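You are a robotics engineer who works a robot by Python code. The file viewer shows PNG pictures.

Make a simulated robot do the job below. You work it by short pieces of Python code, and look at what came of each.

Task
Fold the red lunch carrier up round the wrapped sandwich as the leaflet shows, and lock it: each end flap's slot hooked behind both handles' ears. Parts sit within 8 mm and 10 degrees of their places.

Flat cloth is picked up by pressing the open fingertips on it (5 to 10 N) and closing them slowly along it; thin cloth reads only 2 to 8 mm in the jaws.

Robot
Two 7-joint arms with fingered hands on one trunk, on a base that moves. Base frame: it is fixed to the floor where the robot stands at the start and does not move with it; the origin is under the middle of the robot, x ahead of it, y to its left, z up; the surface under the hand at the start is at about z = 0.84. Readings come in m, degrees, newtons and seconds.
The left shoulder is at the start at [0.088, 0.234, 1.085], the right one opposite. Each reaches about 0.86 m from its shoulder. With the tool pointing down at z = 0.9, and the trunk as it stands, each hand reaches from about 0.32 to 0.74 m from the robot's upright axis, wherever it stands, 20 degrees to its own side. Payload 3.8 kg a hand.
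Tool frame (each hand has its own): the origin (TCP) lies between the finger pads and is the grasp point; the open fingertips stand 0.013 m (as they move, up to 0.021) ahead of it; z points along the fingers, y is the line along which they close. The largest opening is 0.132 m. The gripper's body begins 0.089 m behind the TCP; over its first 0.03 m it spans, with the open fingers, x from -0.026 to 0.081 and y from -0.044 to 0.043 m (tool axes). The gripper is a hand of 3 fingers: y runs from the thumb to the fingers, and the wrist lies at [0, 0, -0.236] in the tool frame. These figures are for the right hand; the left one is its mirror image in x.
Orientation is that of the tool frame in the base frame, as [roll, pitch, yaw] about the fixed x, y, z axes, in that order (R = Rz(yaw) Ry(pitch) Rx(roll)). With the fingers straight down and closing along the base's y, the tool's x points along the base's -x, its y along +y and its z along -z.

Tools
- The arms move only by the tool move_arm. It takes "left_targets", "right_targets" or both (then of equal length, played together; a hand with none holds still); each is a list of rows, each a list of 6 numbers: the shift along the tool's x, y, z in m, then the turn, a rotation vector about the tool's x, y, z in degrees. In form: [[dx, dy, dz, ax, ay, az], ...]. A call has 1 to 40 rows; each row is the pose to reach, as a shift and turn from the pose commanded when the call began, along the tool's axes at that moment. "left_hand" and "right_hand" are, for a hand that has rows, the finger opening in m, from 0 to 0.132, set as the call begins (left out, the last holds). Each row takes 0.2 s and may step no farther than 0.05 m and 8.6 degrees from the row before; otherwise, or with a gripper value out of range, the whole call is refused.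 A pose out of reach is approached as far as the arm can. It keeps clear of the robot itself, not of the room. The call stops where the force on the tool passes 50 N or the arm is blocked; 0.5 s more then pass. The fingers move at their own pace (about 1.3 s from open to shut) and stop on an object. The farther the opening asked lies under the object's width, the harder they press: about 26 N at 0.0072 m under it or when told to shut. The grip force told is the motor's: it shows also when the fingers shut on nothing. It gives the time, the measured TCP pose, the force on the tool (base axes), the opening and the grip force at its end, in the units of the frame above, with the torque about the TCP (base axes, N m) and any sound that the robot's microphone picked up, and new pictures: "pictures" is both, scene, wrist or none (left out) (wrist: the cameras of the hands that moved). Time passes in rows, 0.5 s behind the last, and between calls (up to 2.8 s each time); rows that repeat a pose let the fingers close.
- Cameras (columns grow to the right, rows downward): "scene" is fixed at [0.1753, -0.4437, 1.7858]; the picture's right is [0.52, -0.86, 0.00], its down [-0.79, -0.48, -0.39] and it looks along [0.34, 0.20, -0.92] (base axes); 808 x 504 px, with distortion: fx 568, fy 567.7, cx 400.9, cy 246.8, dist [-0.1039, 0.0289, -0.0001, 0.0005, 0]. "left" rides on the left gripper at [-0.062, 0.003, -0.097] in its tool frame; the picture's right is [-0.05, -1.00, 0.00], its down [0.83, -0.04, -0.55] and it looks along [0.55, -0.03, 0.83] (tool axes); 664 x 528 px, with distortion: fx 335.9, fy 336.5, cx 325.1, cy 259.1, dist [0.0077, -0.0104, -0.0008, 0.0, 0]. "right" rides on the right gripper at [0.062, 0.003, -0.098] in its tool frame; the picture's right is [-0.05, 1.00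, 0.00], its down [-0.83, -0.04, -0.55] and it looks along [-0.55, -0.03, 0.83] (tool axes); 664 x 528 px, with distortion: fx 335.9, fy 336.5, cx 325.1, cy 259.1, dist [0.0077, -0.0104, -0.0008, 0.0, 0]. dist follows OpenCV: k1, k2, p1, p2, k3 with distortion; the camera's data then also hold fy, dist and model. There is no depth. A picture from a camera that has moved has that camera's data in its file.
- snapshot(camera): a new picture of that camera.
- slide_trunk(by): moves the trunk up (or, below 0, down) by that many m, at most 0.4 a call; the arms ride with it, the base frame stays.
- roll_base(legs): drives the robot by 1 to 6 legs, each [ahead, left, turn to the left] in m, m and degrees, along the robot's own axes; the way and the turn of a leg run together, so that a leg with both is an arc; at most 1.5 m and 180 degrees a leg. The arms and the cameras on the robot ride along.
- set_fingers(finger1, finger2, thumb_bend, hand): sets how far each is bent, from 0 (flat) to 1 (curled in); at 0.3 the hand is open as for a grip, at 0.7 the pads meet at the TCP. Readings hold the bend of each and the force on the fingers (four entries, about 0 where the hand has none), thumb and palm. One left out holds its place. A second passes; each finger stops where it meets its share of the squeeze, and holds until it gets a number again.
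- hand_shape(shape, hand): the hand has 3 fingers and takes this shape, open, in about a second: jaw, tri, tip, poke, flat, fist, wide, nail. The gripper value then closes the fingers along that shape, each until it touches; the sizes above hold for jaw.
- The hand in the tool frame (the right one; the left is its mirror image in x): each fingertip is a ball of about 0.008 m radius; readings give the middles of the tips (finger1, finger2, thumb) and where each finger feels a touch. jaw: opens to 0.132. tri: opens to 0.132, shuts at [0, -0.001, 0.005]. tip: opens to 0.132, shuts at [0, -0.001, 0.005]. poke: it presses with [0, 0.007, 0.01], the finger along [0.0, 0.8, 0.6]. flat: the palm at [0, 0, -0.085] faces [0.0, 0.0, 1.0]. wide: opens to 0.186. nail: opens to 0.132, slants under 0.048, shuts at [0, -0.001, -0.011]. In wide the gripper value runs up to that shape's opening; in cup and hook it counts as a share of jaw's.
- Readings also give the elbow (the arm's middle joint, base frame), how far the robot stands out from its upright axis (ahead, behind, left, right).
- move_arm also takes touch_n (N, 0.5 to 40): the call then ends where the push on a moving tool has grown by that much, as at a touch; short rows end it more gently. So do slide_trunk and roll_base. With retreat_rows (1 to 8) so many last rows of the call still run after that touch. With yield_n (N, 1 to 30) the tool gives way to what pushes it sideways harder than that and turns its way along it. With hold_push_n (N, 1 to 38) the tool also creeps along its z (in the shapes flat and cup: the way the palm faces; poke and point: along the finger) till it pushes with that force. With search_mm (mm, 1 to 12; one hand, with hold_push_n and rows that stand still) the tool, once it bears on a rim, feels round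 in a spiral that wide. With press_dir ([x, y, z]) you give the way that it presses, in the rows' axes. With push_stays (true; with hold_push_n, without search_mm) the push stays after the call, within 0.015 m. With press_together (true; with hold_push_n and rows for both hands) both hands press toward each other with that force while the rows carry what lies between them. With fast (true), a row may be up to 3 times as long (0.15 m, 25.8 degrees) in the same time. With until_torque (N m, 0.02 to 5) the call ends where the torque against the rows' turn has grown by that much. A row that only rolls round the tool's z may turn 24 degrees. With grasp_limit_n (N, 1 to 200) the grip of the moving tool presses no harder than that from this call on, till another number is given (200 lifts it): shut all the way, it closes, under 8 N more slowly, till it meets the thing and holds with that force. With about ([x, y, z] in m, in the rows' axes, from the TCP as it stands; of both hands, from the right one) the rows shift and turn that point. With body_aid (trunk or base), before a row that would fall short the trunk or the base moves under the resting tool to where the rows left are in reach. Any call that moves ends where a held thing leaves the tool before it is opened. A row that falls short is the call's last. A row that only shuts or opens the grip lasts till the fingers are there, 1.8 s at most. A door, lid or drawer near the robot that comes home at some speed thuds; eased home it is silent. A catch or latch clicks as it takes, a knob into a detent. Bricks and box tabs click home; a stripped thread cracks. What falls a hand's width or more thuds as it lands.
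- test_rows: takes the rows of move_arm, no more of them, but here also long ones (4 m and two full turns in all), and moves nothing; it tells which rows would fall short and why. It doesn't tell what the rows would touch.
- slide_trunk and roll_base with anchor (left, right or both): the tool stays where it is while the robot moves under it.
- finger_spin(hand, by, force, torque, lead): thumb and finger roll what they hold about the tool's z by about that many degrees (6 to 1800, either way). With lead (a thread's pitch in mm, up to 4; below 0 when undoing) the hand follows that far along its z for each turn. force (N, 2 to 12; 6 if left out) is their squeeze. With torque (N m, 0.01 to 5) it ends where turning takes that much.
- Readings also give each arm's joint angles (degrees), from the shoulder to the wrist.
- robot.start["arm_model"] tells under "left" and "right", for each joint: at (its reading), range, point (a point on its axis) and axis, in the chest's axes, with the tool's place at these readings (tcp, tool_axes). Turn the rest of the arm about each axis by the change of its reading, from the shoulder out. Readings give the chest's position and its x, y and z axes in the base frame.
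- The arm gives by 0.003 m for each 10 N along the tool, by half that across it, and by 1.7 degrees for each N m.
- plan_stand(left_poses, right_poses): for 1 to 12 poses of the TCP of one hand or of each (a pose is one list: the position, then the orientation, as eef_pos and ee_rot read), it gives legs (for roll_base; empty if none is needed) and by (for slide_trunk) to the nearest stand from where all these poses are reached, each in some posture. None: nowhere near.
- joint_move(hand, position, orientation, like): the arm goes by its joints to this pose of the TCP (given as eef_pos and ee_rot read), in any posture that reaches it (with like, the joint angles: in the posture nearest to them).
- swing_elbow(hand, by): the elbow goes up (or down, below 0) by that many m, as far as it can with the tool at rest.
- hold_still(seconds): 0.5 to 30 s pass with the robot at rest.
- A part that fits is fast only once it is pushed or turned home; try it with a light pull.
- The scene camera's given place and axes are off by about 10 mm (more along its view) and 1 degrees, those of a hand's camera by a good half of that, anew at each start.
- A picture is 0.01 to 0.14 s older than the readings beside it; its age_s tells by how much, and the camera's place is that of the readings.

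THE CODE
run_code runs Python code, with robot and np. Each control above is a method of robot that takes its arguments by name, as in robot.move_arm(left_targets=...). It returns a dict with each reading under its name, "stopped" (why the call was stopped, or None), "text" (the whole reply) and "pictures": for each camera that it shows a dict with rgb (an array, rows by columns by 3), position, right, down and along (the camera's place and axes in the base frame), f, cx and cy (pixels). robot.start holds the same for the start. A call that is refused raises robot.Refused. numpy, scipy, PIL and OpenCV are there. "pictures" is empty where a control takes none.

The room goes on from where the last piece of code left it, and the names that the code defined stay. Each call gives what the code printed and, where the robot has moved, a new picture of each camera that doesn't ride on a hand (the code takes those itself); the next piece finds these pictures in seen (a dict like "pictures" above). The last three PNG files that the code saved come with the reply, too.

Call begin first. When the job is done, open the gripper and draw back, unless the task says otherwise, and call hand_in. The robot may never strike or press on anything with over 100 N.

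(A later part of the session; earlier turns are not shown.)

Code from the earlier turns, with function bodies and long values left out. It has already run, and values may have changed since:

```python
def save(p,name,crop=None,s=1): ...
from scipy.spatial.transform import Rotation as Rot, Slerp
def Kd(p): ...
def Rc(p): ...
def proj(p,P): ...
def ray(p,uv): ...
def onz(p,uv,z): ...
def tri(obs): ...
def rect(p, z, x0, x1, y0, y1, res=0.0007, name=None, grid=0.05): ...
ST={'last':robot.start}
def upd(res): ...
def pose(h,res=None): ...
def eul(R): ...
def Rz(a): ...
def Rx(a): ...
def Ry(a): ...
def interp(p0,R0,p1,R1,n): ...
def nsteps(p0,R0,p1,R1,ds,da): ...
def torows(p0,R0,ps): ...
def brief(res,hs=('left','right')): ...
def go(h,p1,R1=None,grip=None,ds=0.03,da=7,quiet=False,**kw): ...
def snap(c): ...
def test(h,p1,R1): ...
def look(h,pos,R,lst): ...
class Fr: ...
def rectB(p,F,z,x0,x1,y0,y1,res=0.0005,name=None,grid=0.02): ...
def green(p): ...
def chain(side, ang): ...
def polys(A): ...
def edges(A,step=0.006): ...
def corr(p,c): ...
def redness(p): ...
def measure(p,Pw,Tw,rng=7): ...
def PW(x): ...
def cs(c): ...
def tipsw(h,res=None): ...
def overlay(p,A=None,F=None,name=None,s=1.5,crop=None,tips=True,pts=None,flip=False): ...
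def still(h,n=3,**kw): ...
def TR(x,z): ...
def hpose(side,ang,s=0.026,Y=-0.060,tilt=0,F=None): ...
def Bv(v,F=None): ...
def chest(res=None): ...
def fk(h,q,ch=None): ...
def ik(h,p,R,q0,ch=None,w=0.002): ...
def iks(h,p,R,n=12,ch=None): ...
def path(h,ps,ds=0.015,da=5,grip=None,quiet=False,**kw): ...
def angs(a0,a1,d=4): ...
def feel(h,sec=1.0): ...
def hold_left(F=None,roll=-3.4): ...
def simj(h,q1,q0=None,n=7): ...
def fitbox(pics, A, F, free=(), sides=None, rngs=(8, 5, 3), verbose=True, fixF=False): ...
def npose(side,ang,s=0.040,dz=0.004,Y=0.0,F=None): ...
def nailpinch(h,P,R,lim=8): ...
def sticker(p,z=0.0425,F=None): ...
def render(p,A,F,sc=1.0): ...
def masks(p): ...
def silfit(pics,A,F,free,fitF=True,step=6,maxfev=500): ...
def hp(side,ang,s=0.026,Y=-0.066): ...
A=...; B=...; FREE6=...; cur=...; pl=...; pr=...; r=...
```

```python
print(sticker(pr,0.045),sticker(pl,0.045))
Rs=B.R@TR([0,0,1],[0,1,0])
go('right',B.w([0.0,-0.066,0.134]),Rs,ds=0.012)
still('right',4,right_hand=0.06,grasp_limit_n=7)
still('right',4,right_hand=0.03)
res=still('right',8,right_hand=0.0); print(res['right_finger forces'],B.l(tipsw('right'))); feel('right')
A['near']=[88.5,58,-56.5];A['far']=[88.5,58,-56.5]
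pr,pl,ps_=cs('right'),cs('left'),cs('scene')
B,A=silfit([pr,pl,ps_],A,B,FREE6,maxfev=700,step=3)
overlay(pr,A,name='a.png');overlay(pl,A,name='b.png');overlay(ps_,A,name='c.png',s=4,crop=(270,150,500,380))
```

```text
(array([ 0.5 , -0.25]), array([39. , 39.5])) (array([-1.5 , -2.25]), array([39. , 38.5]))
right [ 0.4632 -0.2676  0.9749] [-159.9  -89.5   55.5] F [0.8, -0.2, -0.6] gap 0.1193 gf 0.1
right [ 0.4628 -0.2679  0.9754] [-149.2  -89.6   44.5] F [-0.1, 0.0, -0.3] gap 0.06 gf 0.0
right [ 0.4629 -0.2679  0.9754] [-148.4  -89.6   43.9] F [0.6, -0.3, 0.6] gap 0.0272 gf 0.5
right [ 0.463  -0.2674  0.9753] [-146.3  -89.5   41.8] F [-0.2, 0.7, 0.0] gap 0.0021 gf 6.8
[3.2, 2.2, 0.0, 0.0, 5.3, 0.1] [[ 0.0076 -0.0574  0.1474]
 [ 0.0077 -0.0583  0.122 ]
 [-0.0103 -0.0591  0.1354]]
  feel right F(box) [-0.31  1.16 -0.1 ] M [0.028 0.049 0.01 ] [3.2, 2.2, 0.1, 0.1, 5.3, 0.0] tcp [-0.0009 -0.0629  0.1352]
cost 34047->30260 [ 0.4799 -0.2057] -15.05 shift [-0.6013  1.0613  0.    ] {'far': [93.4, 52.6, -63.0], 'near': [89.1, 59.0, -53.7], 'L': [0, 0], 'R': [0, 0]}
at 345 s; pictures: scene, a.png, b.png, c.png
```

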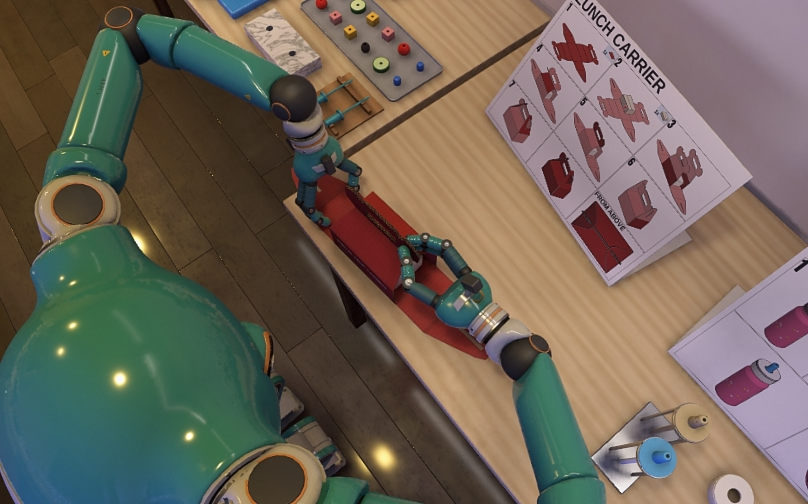

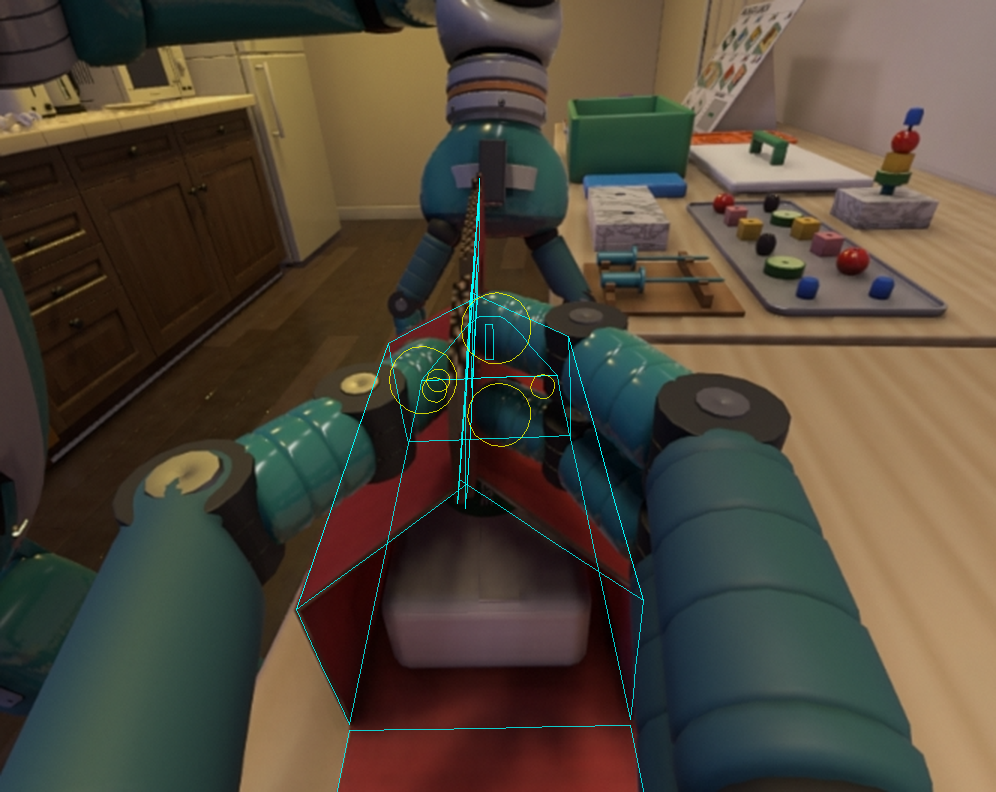

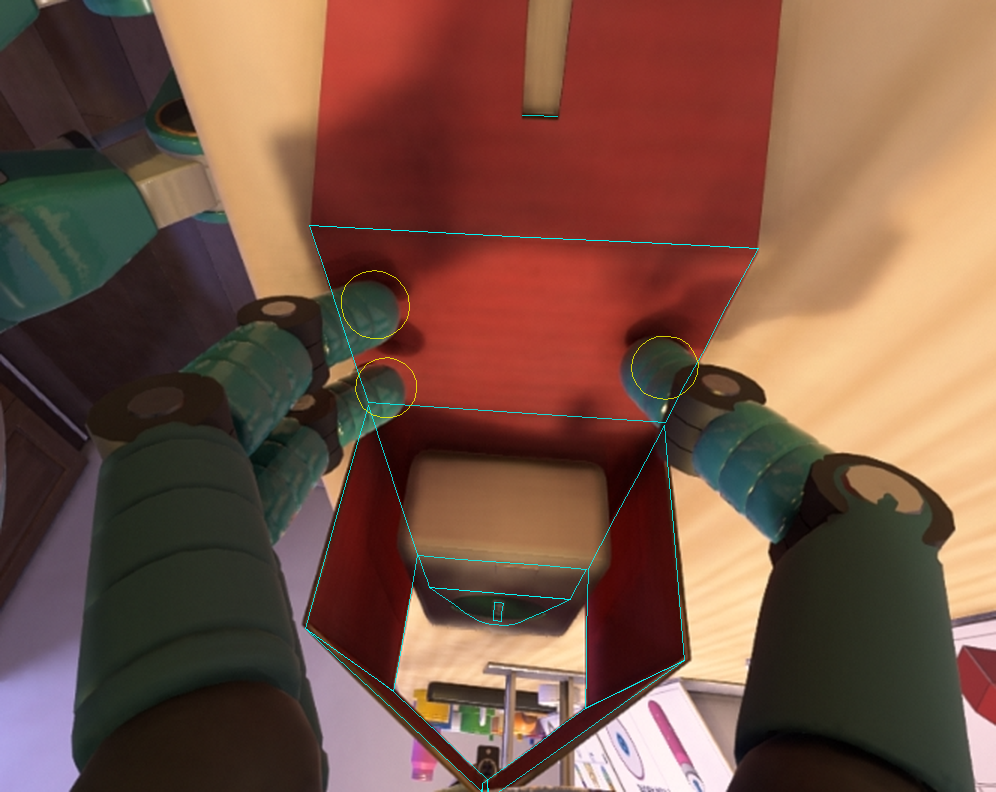

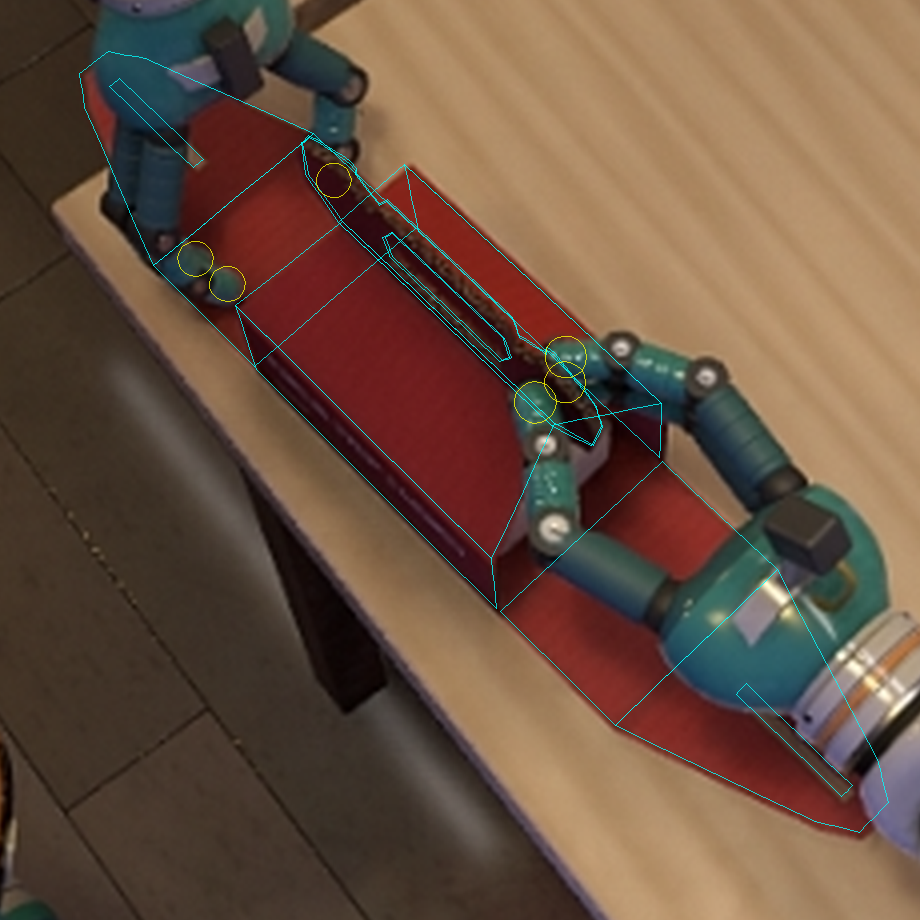

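```python
def fpose(side,ang,r=0.080,psi=None,xs=1,off=0.005,F=None):
    # pin grip on the flap from its tip; fingertips' middle at r
    F=F or B; p,d,t=chain(side,ang)[1]; o=np.array([0,1.,0]) if side=='L' else np.array([0,-1.,0])
    psi=sum(ang) if psi is None else psi
    b=o*np.cos(np.radians(psi))+np.array([0,0,1.])*np.sin(np.radians(psi)); n=np.cross(d,t)
    return F.w(p+d*r-n*0.0008+b*off),F.R@TR([xs,0,0],-b)
print(ST['last']['left_joint angles'])
for xs in (1,-1):
    print('xs',xs)
    sol=iks('left',*fpose('L',[0,0],psi=10,xs=xs),n=14)
    for q,m in sol:
        print(' --')
        for a,ps in (([30,15],40),([45,55],85),([80,25],90)):
            q,e,m=ik('left',*fpose('L',a,psi=ps,xs=xs),q); print('  ',a,np.round(q),round(e,3),round(m),B.l(fk('left',q)[2][3]))
print(B.l(onz(ps_,[[327,166],[283,204],[248,90]],0.84)))
```

```text
[94.4, 74.7, -67.8, 122.5, -79.7, 67.6, 67.9]
xs 1
[ 34.  83. -36.  98. -11.  62.  66.] margin 46 elbow [-0.2496  0.5585  0.1806]
[ 23.  48.   9.  97. 125. -84. -80.] margin 31 elbow [-0.2976  0.4863  0.0203]
[  85.   91. -105.   99. -163.  -63. -140.] margin 1 elbow [-0.1847  0.5382  0.2676]
 --
   [30, 15] [ 66. 102. -48. 120. -36.  50. 109.] 0.0 24 [-0.237   0.5546  0.309 ]
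   [45, 55] [135.  70. -91. 119. -66.  77. 167.] 0.0 5 [-0.0934  0.4199  0.4005]
   [80, 25] [143.  59. -96. 112. -62.  79. 170.] 0.0 2 [-0.0772  0.3578  0.4334]
 --
   [30, 15] [ 37.  76.   1. 118. 119. -73. -48.] 0.0 26 [-0.2336  0.5486  0.1627]
   [45, 55] [123.  69. -77. 119. 110. -85. -10.] 0.0 25 [-0.0795  0.4255  0.3621]
   [80, 25] [130.  58. -80. 112. 112. -89.  -5.] 0.0 26 [-0.0554  0.366   0.3853]
 --
   [30, 15] [ 140.   89. -147.  112. -164.  -45. -127.] 0.651 0 [-0.1723  0.5073  0.3728]
   [45, 55] [  95.   52.  -36.  122.  -83.  115. -172.] 0.283 0 [-0.0391  0.3848  0.2274]
   [80, 25] [ 105.   46.  -45.  114.  -82.  115. -172.] 0.164 0 [-0.0202  0.3381  0.2619]
xs -1
[ 23.  69. -13.  97. -31.  68. -98.] margin 47 elbow [-0.2804  0.5449  0.1127]
[ 22.  49.   8.  97. 127. -82.  98.] margin 33 elbow [-0.2976  0.4926  0.0271]
[  91.   90. -113.   99. -161.  -64.   37.] margin 3 elbow [-0.1766  0.5332  0.2753]
 --
   [30, 15] [ 43.  94. -17. 119. -46.  57. -61.] 0.0 25 [-0.2396  0.5613  0.2583]
   [45, 55] [125.  70. -79. 119. -69.  83. -11.] 0.0 25 [-0.0821  0.425   0.3695]
   [80, 25] [132.  59. -83. 112. -67.  87.  -6.] 0.0 28 [-0.0591  0.3654  0.3941]
 --
   [30, 15] [ 37.  84.  -5. 118. 125. -66. 127.] 0.0 26 [-0.2379  0.5584  0.2037]
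   [45, 55] [133.  70. -88. 119. 113. -79. 167.] 0.0 5 [-0.0907  0.4216  0.3931]
   [80, 25] [140.  59. -92. 112. 117. -81. 171.] 0.0 1 [-0.0721  0.3606  0.423 ]
 --
   [30, 15] [ 140.   89. -147.  112. -164.  -45.   53.] 0.651 0 [-0.1723  0.5073  0.3728]
   [45, 55] [125.  70. -79. 119. -69.  83. -11.] 0.0 25 [-0.0821  0.425   0.3695]
   [80, 25] [132.  59. -83. 112. -67.  87.  -6.] 0.0 28 [-0.0591  0.3654  0.3941]
[[ 0.0461  0.2071  0.    ]
 [-0.0665  0.2028  0.    ]
 [ 0.0485  0.4604  0.    ]]
at 345 s; pictures: none, as the robot has not moved
```

```python
p0,R0_=pose('left'); go('left',p0+Bv([0,0.015,0.04]),R0_,ds=0.015,grip=0.035)
pg,Rg=fpose('L',[0,0],psi=24)
p0,R0_=pose('left')
way=[(B.w([0,0.22,0.10]),Rot.from_matrix(R0_).as_matrix()),(pg+Bv([0,0.06,0.08]),Rg),(pg+Bv([0,0.05,0.005]),Rg)]
print(robot.test_rows(left_targets=torows(p0,R0_,way))['text'])
path('left',way[:2],ds=0.025,da=6); print(ST['last']['left_joint angles'],B.l(ST['last']['left_elbow']))
upd(robot.hold_still(seconds=0.5))
overlay(cs('left'),A,name='a.png')
```

```text
left [ 0.5144 -0.0723  0.8972] [ 176.5  -20.3 -106.3] F [-0.5, -1.3, 0.2] gap 0.0311 gf 0.0
every row is in reach
left fingertips at the last pose, as now bent (base frame): [[0.54, 0.06, 0.868], [0.563, 0.055, 0.867], [0.556, 0.076, 0.83]]
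left [0.5571 0.079  0.9237] [114.1   0.  -14.9] F [-0.1, -0.4, 0.5] gap 0.0348 gf 0.0
[68.7, 107.9, -70.3, 104.0, -3.7, 64.5, 67.1] [-0.2586  0.5574  0.3237]
at 352 s; pictures: scene, a.png
```

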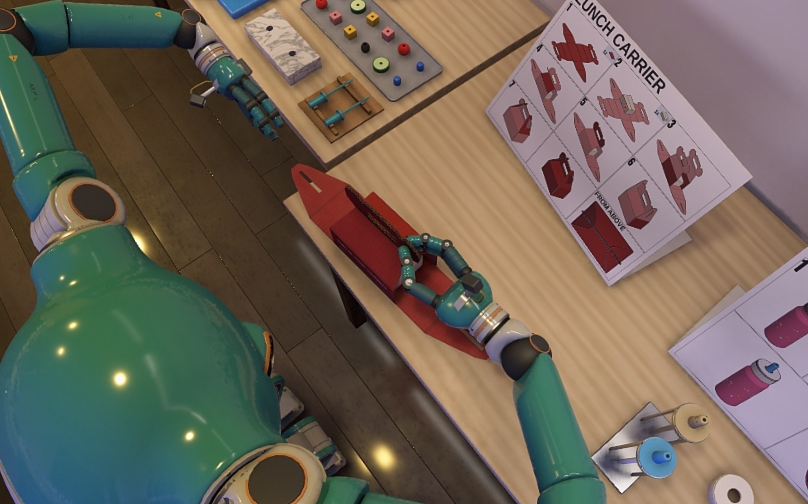

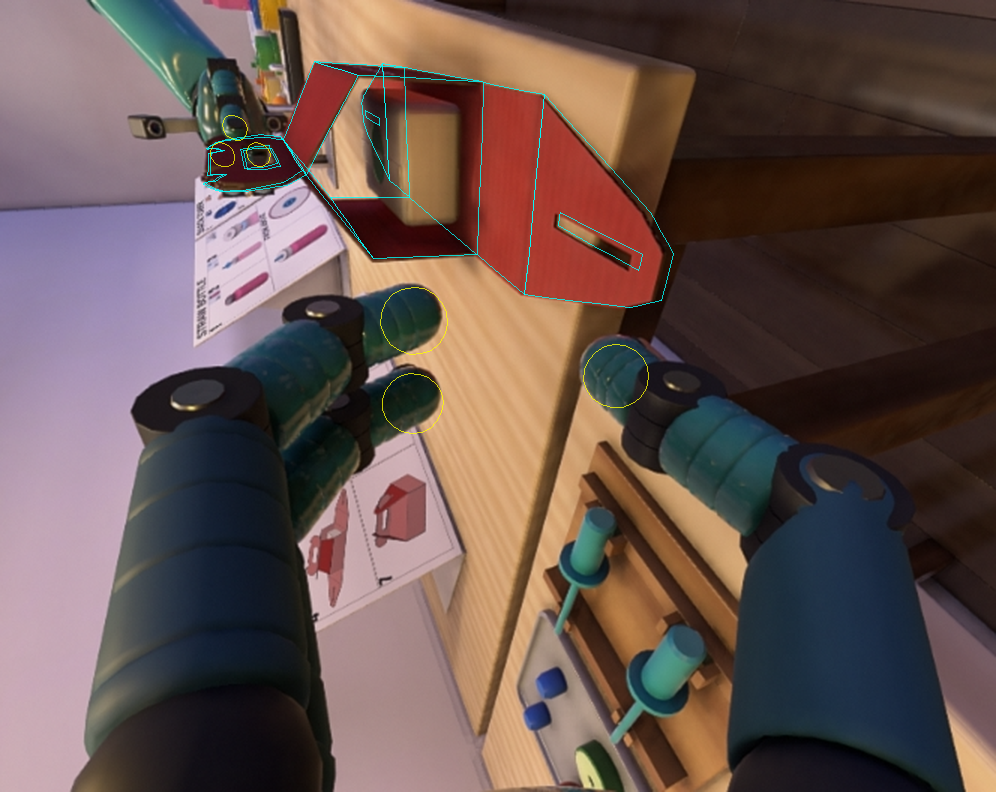

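```python
pr,pl,ps_=cs('right'),cs('left'),cs('scene')
A['near']=[89,58,-56];A['far']=[92,53,-57]
B,A=silfit([pl,ps_],A,B,[('L',0),('L',1)],maxfev=300,step=3)
pg,Rg=fpose('L',A['L'],psi=24)
go('left',pg+Bv([0,0.045,0.004]),Rg,ds=0.012,touch_n=4)
go('left',pg+Bv([0,0,0.002]),Rg,ds=0.008,touch_n=4)
overlay(cs('left'),A,name='a.png')
res=still('left',7,left_hand=0.0,grasp_limit_n=10); print(res['left_finger forces'],B.l(tipsw('left')))
overlay(cs('left'),A,name='b.png')
```

```text
cost 39323->39147 [ 0.4802 -0.2057] -15.36 shift [0.2971 0.0761 0.    ] {'far': [92, 53, -57], 'near': [89, 58, -56], 'L': [-1.2, 0.5], 'R': [0, 0]}
left [0.5537 0.0645 0.8452] [114.1  -0.1 -15.1] F [0.5, -0.2, 0.1] gap 0.0348 gf 0.0
left [0.5426 0.0205 0.8443] [114.1  -0.2 -15.6] F [0.0, 0.1, -0.1] gap 0.0348 gf 0.1
left [0.5426 0.0205 0.844 ] [113.9   0.  -15.6] F [-0.6, -1.2, 1.8] gap 0.0002 gf 10.1
[6.5, 4.4, 0.1, 0.0, 9.0, 0.0] [[-0.0117  0.226   0.0089]
 [ 0.0118  0.2267  0.0098]
 [-0.      0.2338 -0.0051]]
at 361 s; pictures: scene, a.png, b.png
```

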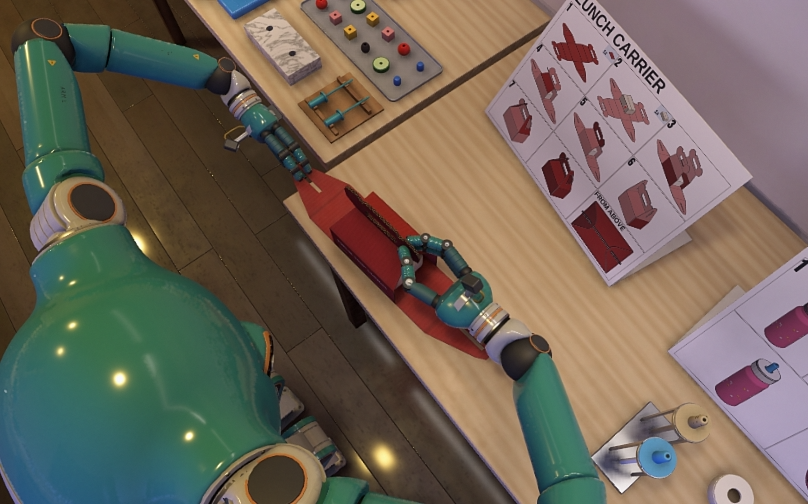

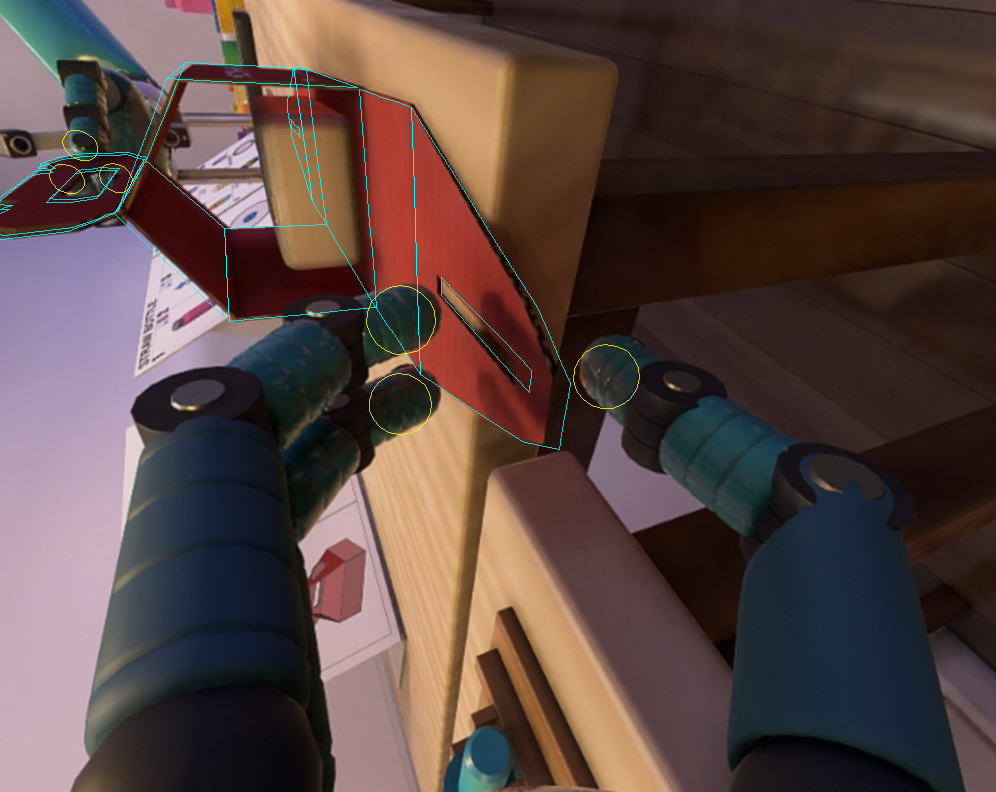

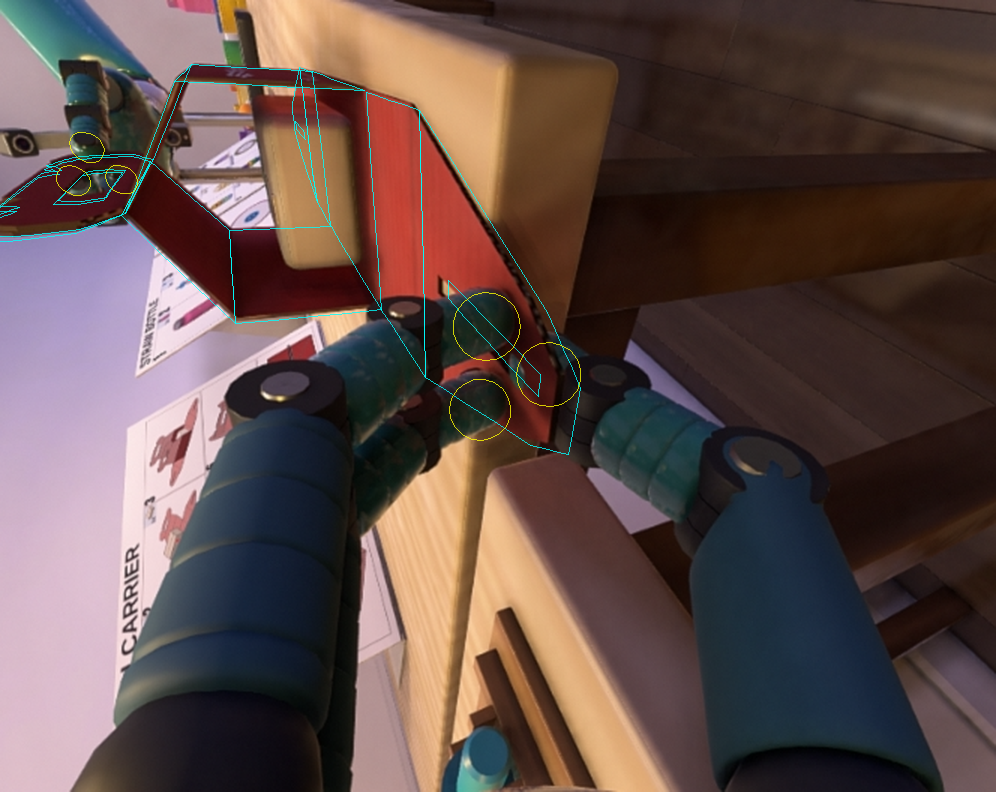

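```python
def fseq(side,c0,c1,**kw): return [fpose(side,list(a[:2]),psi=a[2],**kw) for a in [np.array(c0)+(np.array(c1)-np.array(c0))*t for t in np.linspace(0,1,int(np.abs(np.array(c1)-c0).max()/3)+2)[1:]]]
cur=np.array([0,0,24.])
for nxt in ([18,14,45],[36,24,68],[35,40,78]):
    r=path('left',fseq('L',cur,nxt),ds=0.01,touch_n=7); cur=np.array(nxt,float); feel('left',0.5)
    if r['stopped']:break
A['L']=list(cur[:2])
pl,ps_=cs('left'),cs('scene')
overlay(pl,A,name='a.png');overlay(ps_,A,name='c.png',s=4,crop=(250,110,500,380)); print(ST['last']['left_joint angles'])
```

```text
left [0.5391 0.005  0.909 ] [135.1   0.  -15.2] F [-0.7, -1.1, 0.0] gap 0.0002 gf 10.2
  feel left F(box) [ 1.25 -0.38  0.2 ] M [-0.052  0.038  0.02 ] [4.9, 3.2, 0.0, 0.0, 7.6, 0.1] tcp [0.0012 0.2186 0.0691]
left [ 0.5265 -0.034   0.9545] [157.7   0.3 -15.4] F [-0.6, -0.8, -0.8] gap 0.0002 gf 9.7
  feel left F(box) [-0.39 -0.83  0.  ] M [-0.008  0.029  0.02 ] [4.6, 3.1, 0.0, 0.0, 7.0, 0.0] tcp [-0.0008  0.1779  0.1146]
left [ 0.5216 -0.0507  0.9638] [168.5  -0.2 -15.4] F [0.0, 0.0, -0.3] gap 0.0002 gf 9.9
  feel left F(box) [0.29 0.08 0.  ] M [-0.02   0.036  0.01 ] [4.6, 3.4, 0.1, 0.1, 6.8, 0.0] tcp [-0.001   0.1603  0.1239]
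[117.3, 81.6, -73.1, 123.6, -68.6, 79.9, 161.0]
at 370 s; pictures: scene, a.png, c.png
```

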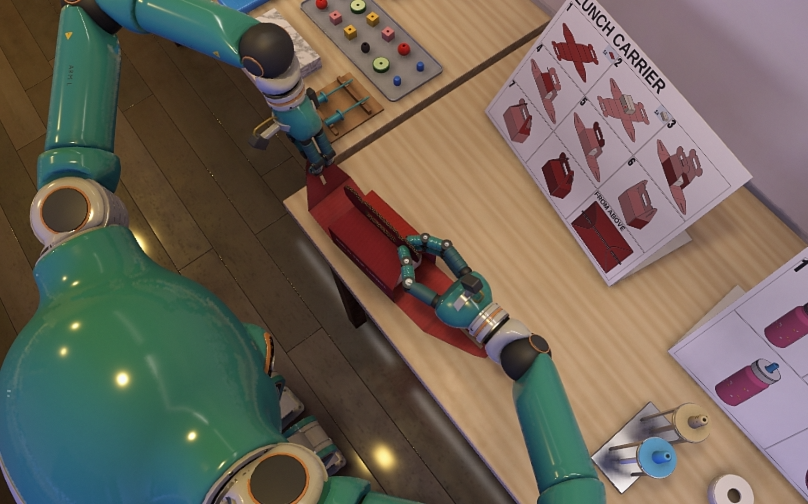

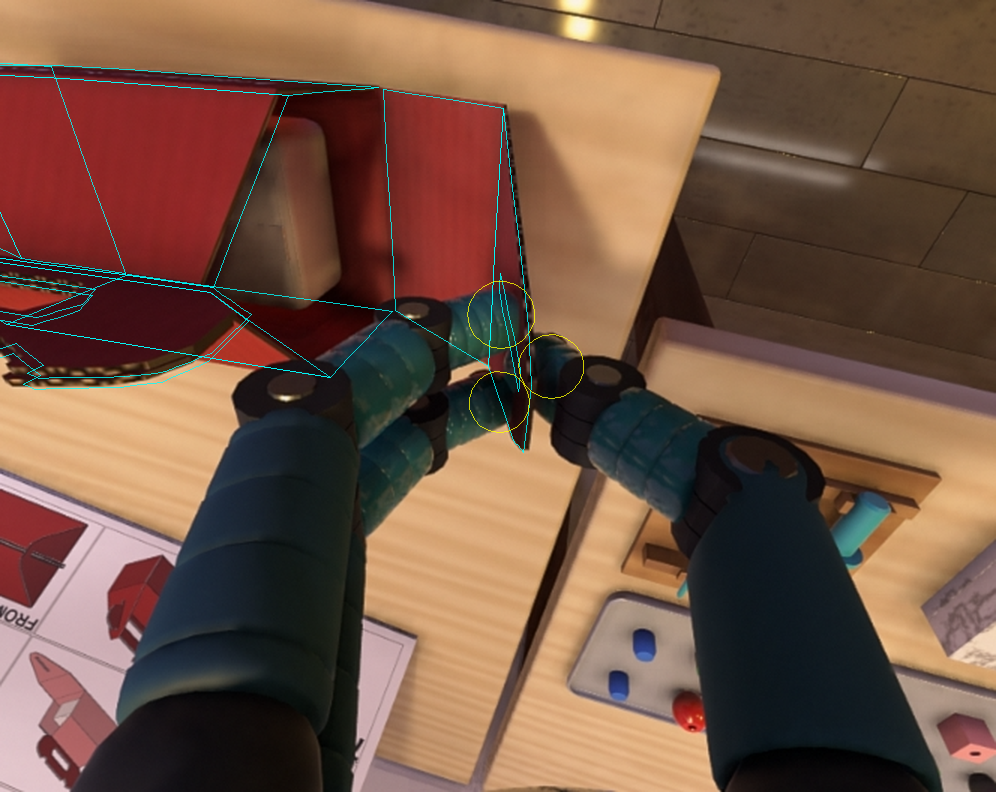

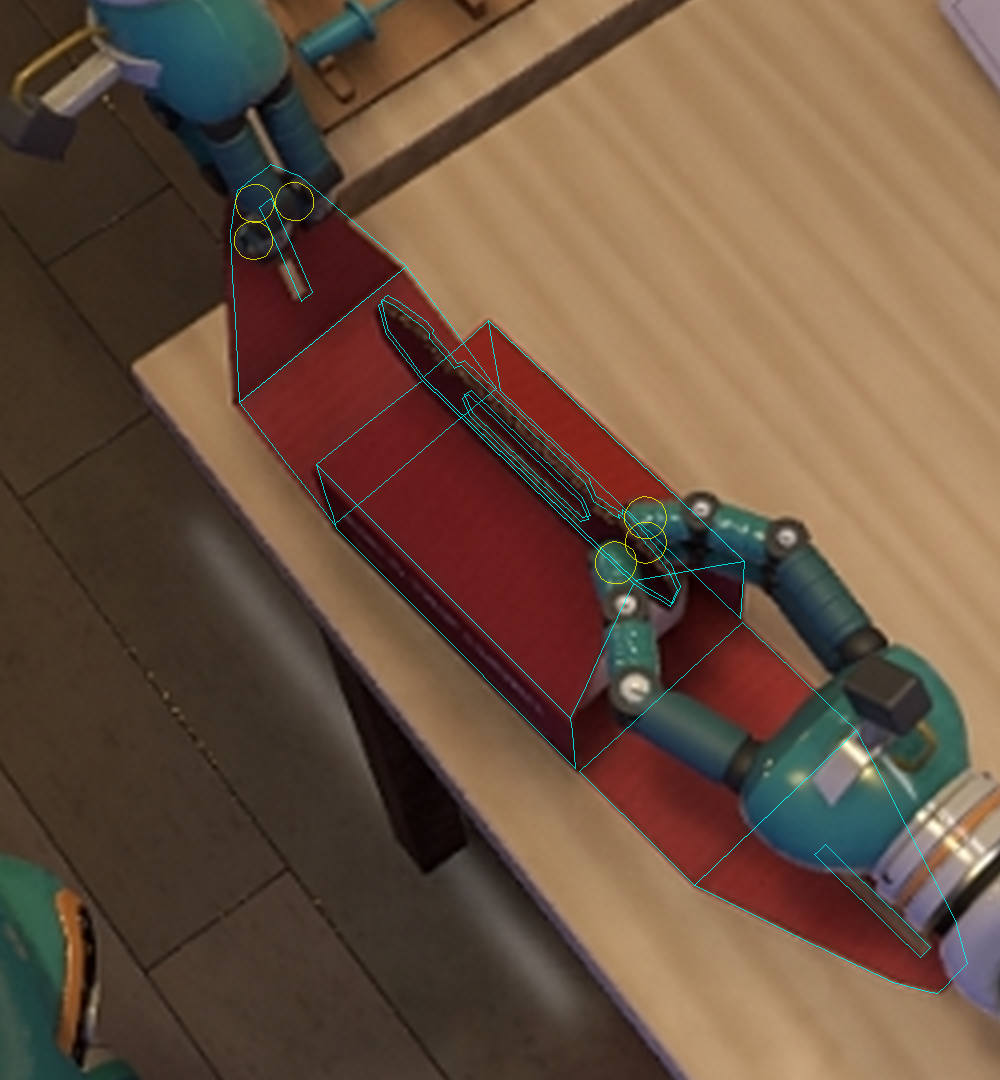

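```python
for nxt in ([28,56,76],[45,38,74],[60,26,72],[40,25,62]):
    r=path('left',fseq('L',cur,nxt),ds=0.01,touch_n=7); cur=np.array(nxt,float); feel('left',0.5)
    if r['stopped']:break
if not r['stopped']:
    still('left',4,left_hand=0.04)
    p0,R0_=pose('left'); go('left',p0-R0_[:,2]*0.05,R0_,ds=0.012)
    upd(robot.hold_still(seconds=1))
A['L']=[36,25]
pl,ps_=cs('left'),cs('scene')
B,A=silfit([pl,ps_],A,B,[('L',0),('L',1)],maxfev=300,step=4)
overlay(pl,A,name='a.png')
```

```text
left [ 0.5217 -0.0594  0.9612] [165.8   0.1 -15.3] F [0.9, -0.1, 1.0] gap 0.0002 gf 10.1
  feel left F(box) [-0.02 -0.32  0.6 ] M [-0.015  0.017  0.05 ] [4.1, 2.8, 0.0, 0.0, 5.8, 0.1] tcp [0.0012 0.1521 0.121 ]
left [ 0.5175 -0.0693  0.975 ] [164.    0.2 -15.5] F [0.4, -0.4, -0.6] gap 0.0002 gf 7.1
  feel left F(box) [-0.1  -0.03  0.3 ] M [-0.027  0.024  0.02 ] [2.4, 1.7, 0.0, 0.1, 8.3, 0.2] tcp [-0.0002  0.1415  0.135 ]
left [ 0.5139 -0.0859  0.9883] [162.4  -0.1 -15.3] F [0.2, 0.0, -0.6] gap 0.0002 gf 6.6
  feel left F(box) [ 0.02  0.32 -0.6 ] M [ 0.013 -0.048  0.05 ] [2.2, 1.6, 0.0, 0.1, 8.9, 0.1] tcp [0.0002 0.1216 0.1471]
left [ 0.5251 -0.0398  0.9628] [151.6  -0.5 -15.1] F [0.1, 0.6, -0.9] gap 0.0002 gf 6.8
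  feel left F(box) [ 0.54 -1.2   0.2 ] M [-0.035  0.053  0.   ] [3.1, 1.6, 0.0, 0.0, 10.1, 0.1] tcp [-0.0006  0.1718  0.1228]
left [ 0.5252 -0.0398  0.963 ] [151.7  -0.5 -15.1] F [-0.2, 0.7, -0.4] gap 0.0402 gf 0.0
left [ 0.5302 -0.0172  1.0069] [151.7  -0.6 -15.1] F [0.2, -0.1, 0.1] gap 0.0401 gf 0.0
cost 30344->26771 [ 0.48   -0.2046] -15.04 shift [-0.4121  0.9947  0.    ] {'far': [92, 53, -57], 'near': [89, 58, -56], 'L': [32.6, 24.1], 'R': [0, 0]}
at 384 s; pictures: scene, a.png
```

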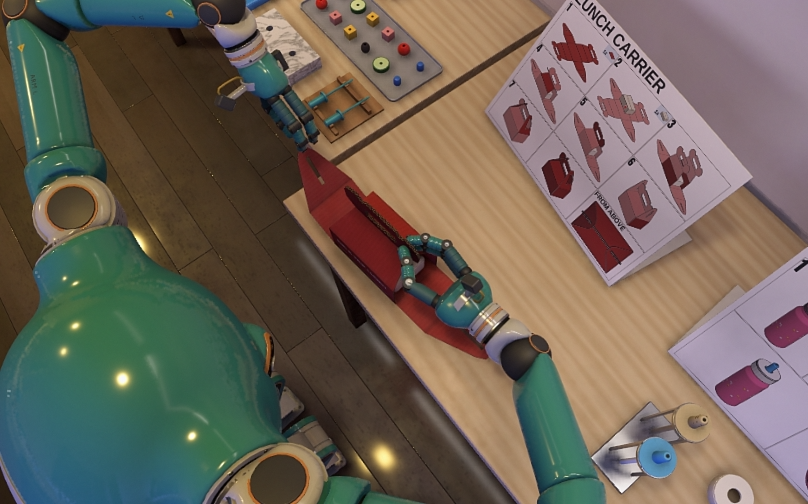

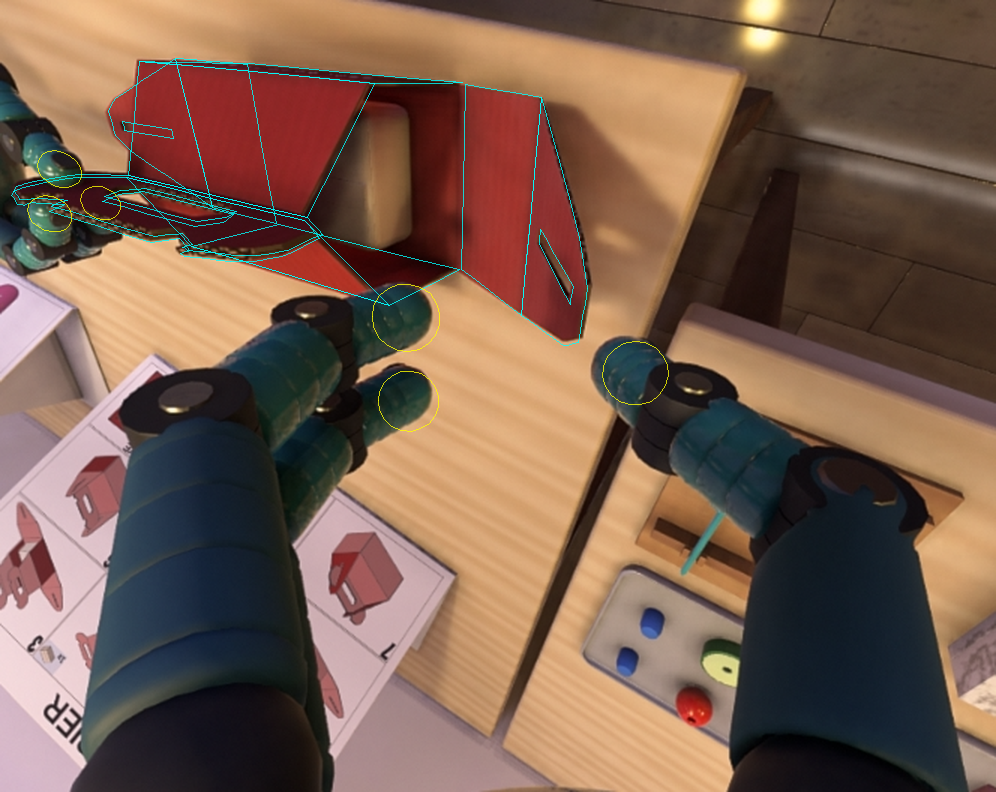

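```python
def ppose(side,Y,z,tilt=15,X=0.0,F=None):
    # hand pointing at the end wall, camera on top, closing along X
    F=F or B; sg=1 if side=='L' else -1
    zt=np.array([0,-sg*np.cos(np.radians(tilt)),-np.sin(np.radians(tilt))])
    return F.w([X,sg*Y,z]),F.R@TR([0,0,-sg],zt)
print(ST['last']['left_joint angles'])
sol=iks('left',*ppose('L',0.20,0.06),n=16)
for q,m in sol:
    print(' --')
    for a in ((0.13,0.06,15),(0.06,0.055,15),(0.07,0.125,15),(0.07,0.125,30),(0.22,0.2,15)):
        q,e,m=ik('left',*ppose('L',*a),q); print('  ',a,np.round(q),round(e,3),round(m),B.l(fk('left',q)[2][3]))
p0,R0_=pose('left')
print(robot.test_rows(left_targets=torows(p0,R0_,[ppose('L',0.25,0.14),ppose('L',0.22,0.06),ppose('L',0.06,0.055)]))['text'])
```

```text
[108.8, 97.5, -64.9, 121.7, -53.6, 71.9, 142.1]
[  27.   47.   14.  110.  -61.   83. -152.] margin 20 elbow [-0.2748  0.4795  0.0149]
[ 85.  99. -90. 112.   7.  52. 147.] margin 25 elbow [-0.2144  0.5475  0.2921]
[ 26.  52.  11. 110. 123. -78.  25.] margin 34 elbow [-0.2776  0.4982  0.0348]
[ 118.   96. -129.  111. -164.  -54.  -43.] margin 0 elbow [-0.1936  0.532   0.324 ]
 --
   (0.13, 0.06, 15) [  31.   44.    5.  116.  -68.   75. -146.] 0.0 26 [-0.2553  0.4607  0.0039]
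   (0.06, 0.055, 15) [  37.   42.   -6.  119.  -76.   65. -140.] 0.0 25 [-0.2285  0.4423  0.0001]
   (0.07, 0.125, 15) [  42.   48.   -2.  123.  -71.   65. -131.] 0.0 21 [-0.1993  0.4608  0.0337]
   (0.07, 0.125, 30) [  55.   65.  -15.  125.  -71.   62. -121.] 0.0 19 [-0.1603  0.4975  0.1246]
   (0.22, 0.2, 15) [  36.   60.   22.  112.  -49.   82. -137.] 0.0 32 [-0.2321  0.5176  0.0858]
 --
   (0.13, 0.06, 15) [  96.   93. -100.  118.   12.   40.  145.] 0.0 26 [-0.177   0.5305  0.2898]
   (0.06, 0.055, 15) [ 104.   83. -106.  121.   23.   29.  136.] 0.0 23 [-0.1285  0.499   0.285 ]
   (0.07, 0.125, 15) [ 116.   90. -109.  125.   18.   31.  150.] 0.0 19 [-0.1568  0.511   0.326 ]
   (0.07, 0.125, 30) [ 146.   85. -133.  126.    5.   26.  170.] 0.001 2 [-0.1543  0.4828  0.3924]
   (0.22, 0.2, 15) [ 22. 116. -10. 111.  13.  62. 163.] 0.0 9 [-0.2659  0.542   0.3607]
 --
   (0.13, 0.06, 15) [ 31.  48.   3. 116. 115. -71.  32.] 0.0 28 [-0.2551  0.4752  0.0178]
   (0.06, 0.055, 15) [ 37.  44.  -7. 119. 105. -64.  39.] 0.0 25 [-0.2272  0.4481  0.0054]
   (0.07, 0.125, 15) [ 42.  48.  -2. 123. 109. -65.  49.] 0.0 21 [-0.1993  0.4601  0.0329]
   (0.07, 0.125, 30) [ 54.  62. -13. 125. 107. -64.  60.] 0.0 19 [-0.1598  0.4908  0.1121]
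   (0.22, 0.2, 15) [ 36.  59.  22. 112. 131. -83.  44.] 0.0 32 [-0.23    0.5144  0.0819]
 --
   (0.13, 0.06, 15) [ 112.   91. -119.  118. -160.  -41.  -44.] 0.0 4 [-0.164   0.5187  0.3129]
   (0.06, 0.055, 15) [ 115.   80. -120.  121. -145.  -32.  -55.] 0.0 19 [-0.1165  0.4843  0.3096]
   (0.07, 0.125, 15) [ 126.   88. -121.  125. -155.  -32.  -37.] 0.0 9 [-0.1517  0.5022  0.3437]
   (0.07, 0.125, 30) [ 152.   82. -142.  126. -163.  -27.  -21.] 0.001 1 [-0.1516  0.4683  0.4131]
   (0.22, 0.2, 15) [ 151.  102. -147.  108. -164.  -66.  -27.] 0.322 0 [-0.2273  0.5356  0.3583]
every row is in reach
left fingertips at the last pose, as now bent (base frame): [[0.521, -0.161, 0.905], [0.522, -0.156, 0.882], [0.467, -0.142, 0.894]]
at 384 s; pictures: scene
```

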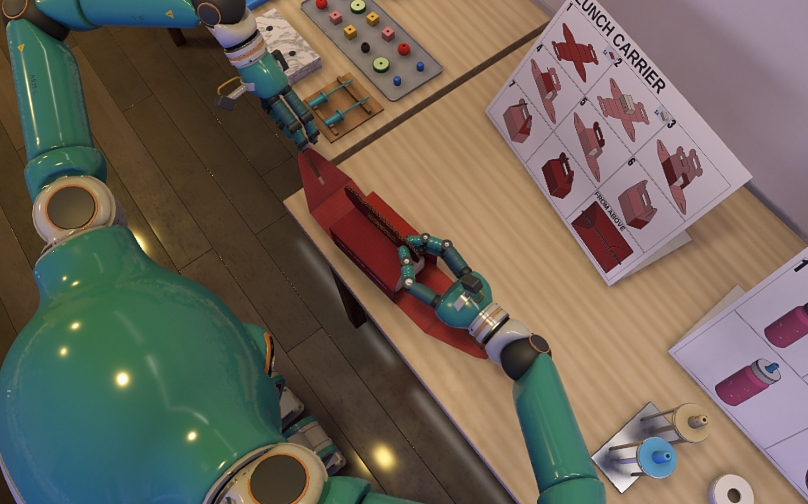

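```python
path('left',[ppose('L',0.26,0.15),ppose('L',0.225,0.06)],ds=0.025,da=7,grip=0.0,grasp_limit_n=10); print(ST['last']['left_joint angles'])
still('right',5,right_hand=0.10)
Rs=B.R@TR([0,0,1],[0,1,0])
go('right',B.w([0,-0.125,0.14]),Rs,ds=0.012)
still('right',8,right_hand=0.0)
A['near']=[75,62,-52];A['far']=[84,54,-57]
pr,pl,ps_=cs('right'),cs('left'),cs('scene')
B,A=silfit([pr,pl,ps_],A,B,FREE6,maxfev=700,step=4)
print([chain(s,A[s])[2][0]+chain(s,A[s])[2][1]*0.026 for s in('near','far')])
overlay(pr,A,name='a.png');overlay(pl,A,name='b.png')
```

```text
left [0.5392 0.0139 0.8993] [-178.3   74.9   76.4] F [1.0, -0.1, 0.4] gap 0.0 gf 10.1
[82.5, 100.4, -88.7, 108.4, 6.0, 57.2, 147.5]
right [ 0.4631 -0.2677  0.9746] [-146.3  -89.5   42. ] F [-1.2, 0.0, 0.3] gap 0.0984 gf 0.1
right [ 0.4465 -0.3278  0.9793] [ 96.4 -89.9 158.5] F [0.0, -0.3, 0.3] gap 0.0984 gf 0.0
right [ 0.4465 -0.3277  0.9795] [ 97.4 -89.9 157.7] F [-0.1, -0.3, -0.2] gap 0.0001 gf 7.2
cost 45646->42411 [ 0.4808 -0.203 ] -14.98 shift [0.3084 1.7467 0.    ] {'far': [84.1, 55.1, -56.8], 'near': [80.8, 58.8, -53.4], 'L': [32.6, 24.1], 'R': [0, 0]}
[array([-0.018 ,  0.    ,  0.1353]), array([0.016, 0.   , 0.136])]
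at 399 s; pictures: scene, a.png, b.png
```

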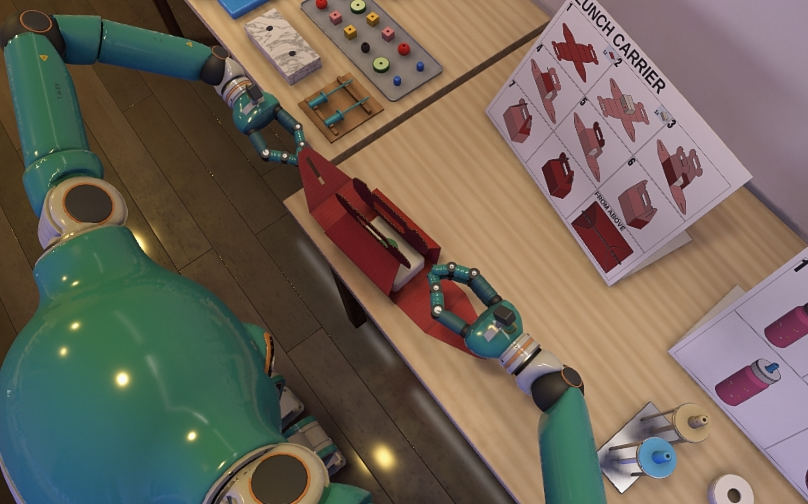

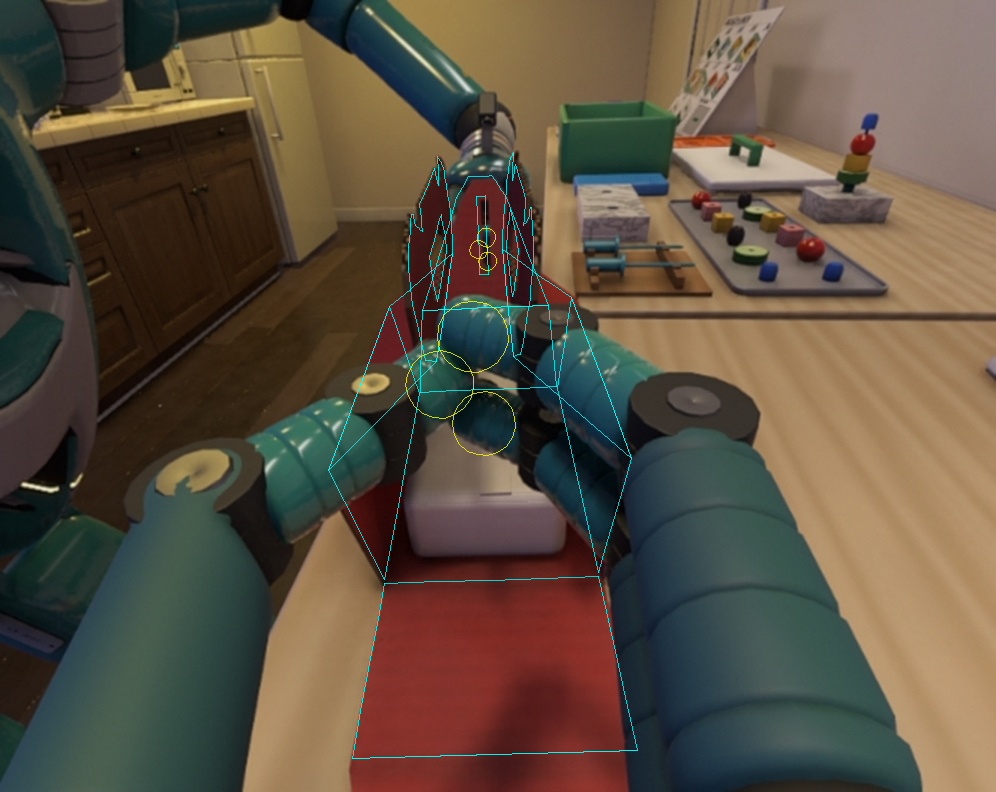

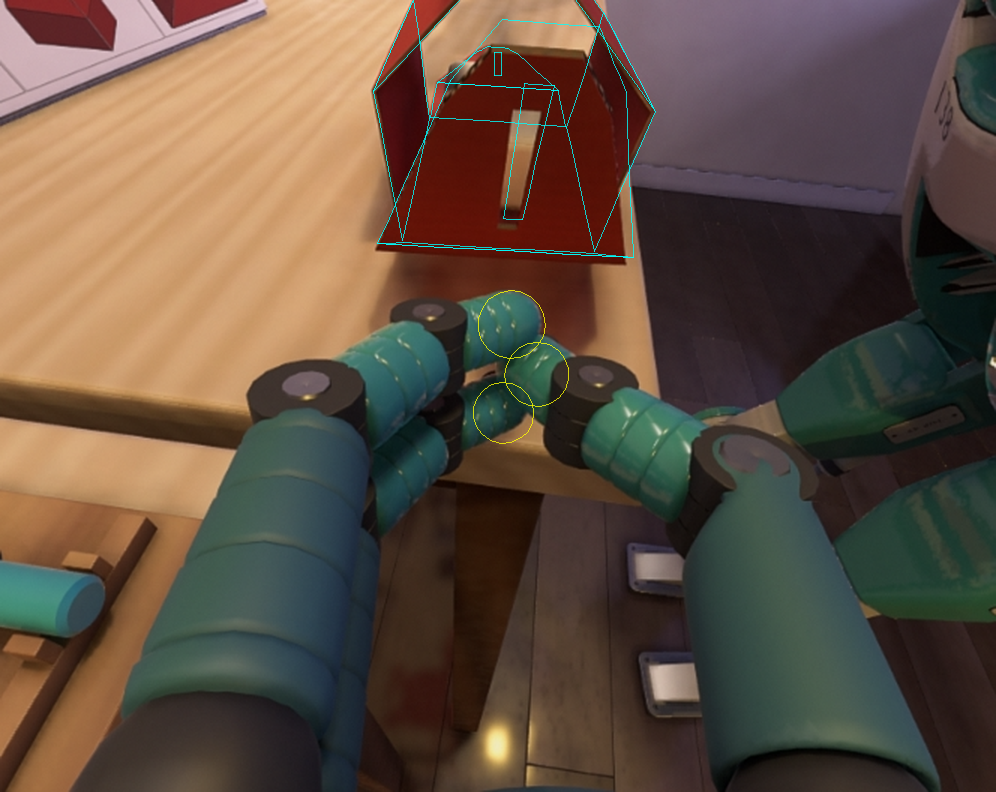

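```python
go('right',B.w([0.002,-0.078,0.137]),Rs,ds=0.005)
still('right',4,right_hand=0.025)
still('right',4,right_hand=0.045)
feel('right',0.5)
A['near']=[66,58,-53];A['far']=[67,55,-57]
pr,pl,ps_=cs('right'),cs('left'),cs('scene')
B,A=silfit([pr,pl,ps_],A,B,[('near',0),('far',0),('L',0),('L',1)],maxfev=500,step=4)
print([chain(s,A[s])[2][0] for s in('near','far')])
overlay(pr,A,name='a.png');overlay(ps_,A,name='c.png',s=4,crop=(250,110,500,380))
```

```text
right [ 0.4642 -0.2775  0.9763] [ 97.1 -89.9 157.4] F [0.0, 0.0, 0.0] gap 0.0001 gf 7.6
right [ 0.4645 -0.2783  0.977 ] [ 93.2 -89.9 161.3] F [-0.1, 0.0, -0.5] gap 0.0258 gf 0.0
right [ 0.4645 -0.2783  0.977 ] [ 91.3 -89.9 163.1] F [-0.1, 0.0, -0.1] gap 0.0446 gf 0.1
  feel right F(box) [ 0.54 -0.48 -0.4 ] M [0.021 0.037 0.01 ] [0.0, 0.1, 0.0, 0.0, 0.0, 0.1] tcp [ 0.0037 -0.077   0.137 ]
cost 59536->44215 [ 0.4823 -0.1995] -13.72 shift [0.5883 3.782  0.    ] {'far': [70.5, 55, -57], 'near': [69.0, 58, -53], 'L': [23.0, 24.6], 'R': [0, 0]}
[array([-0.0396,  0.    ,  0.1145]), array([0.0391, 0.    , 0.116 ])]
at 405 s; pictures: scene, a.png, c.png
```

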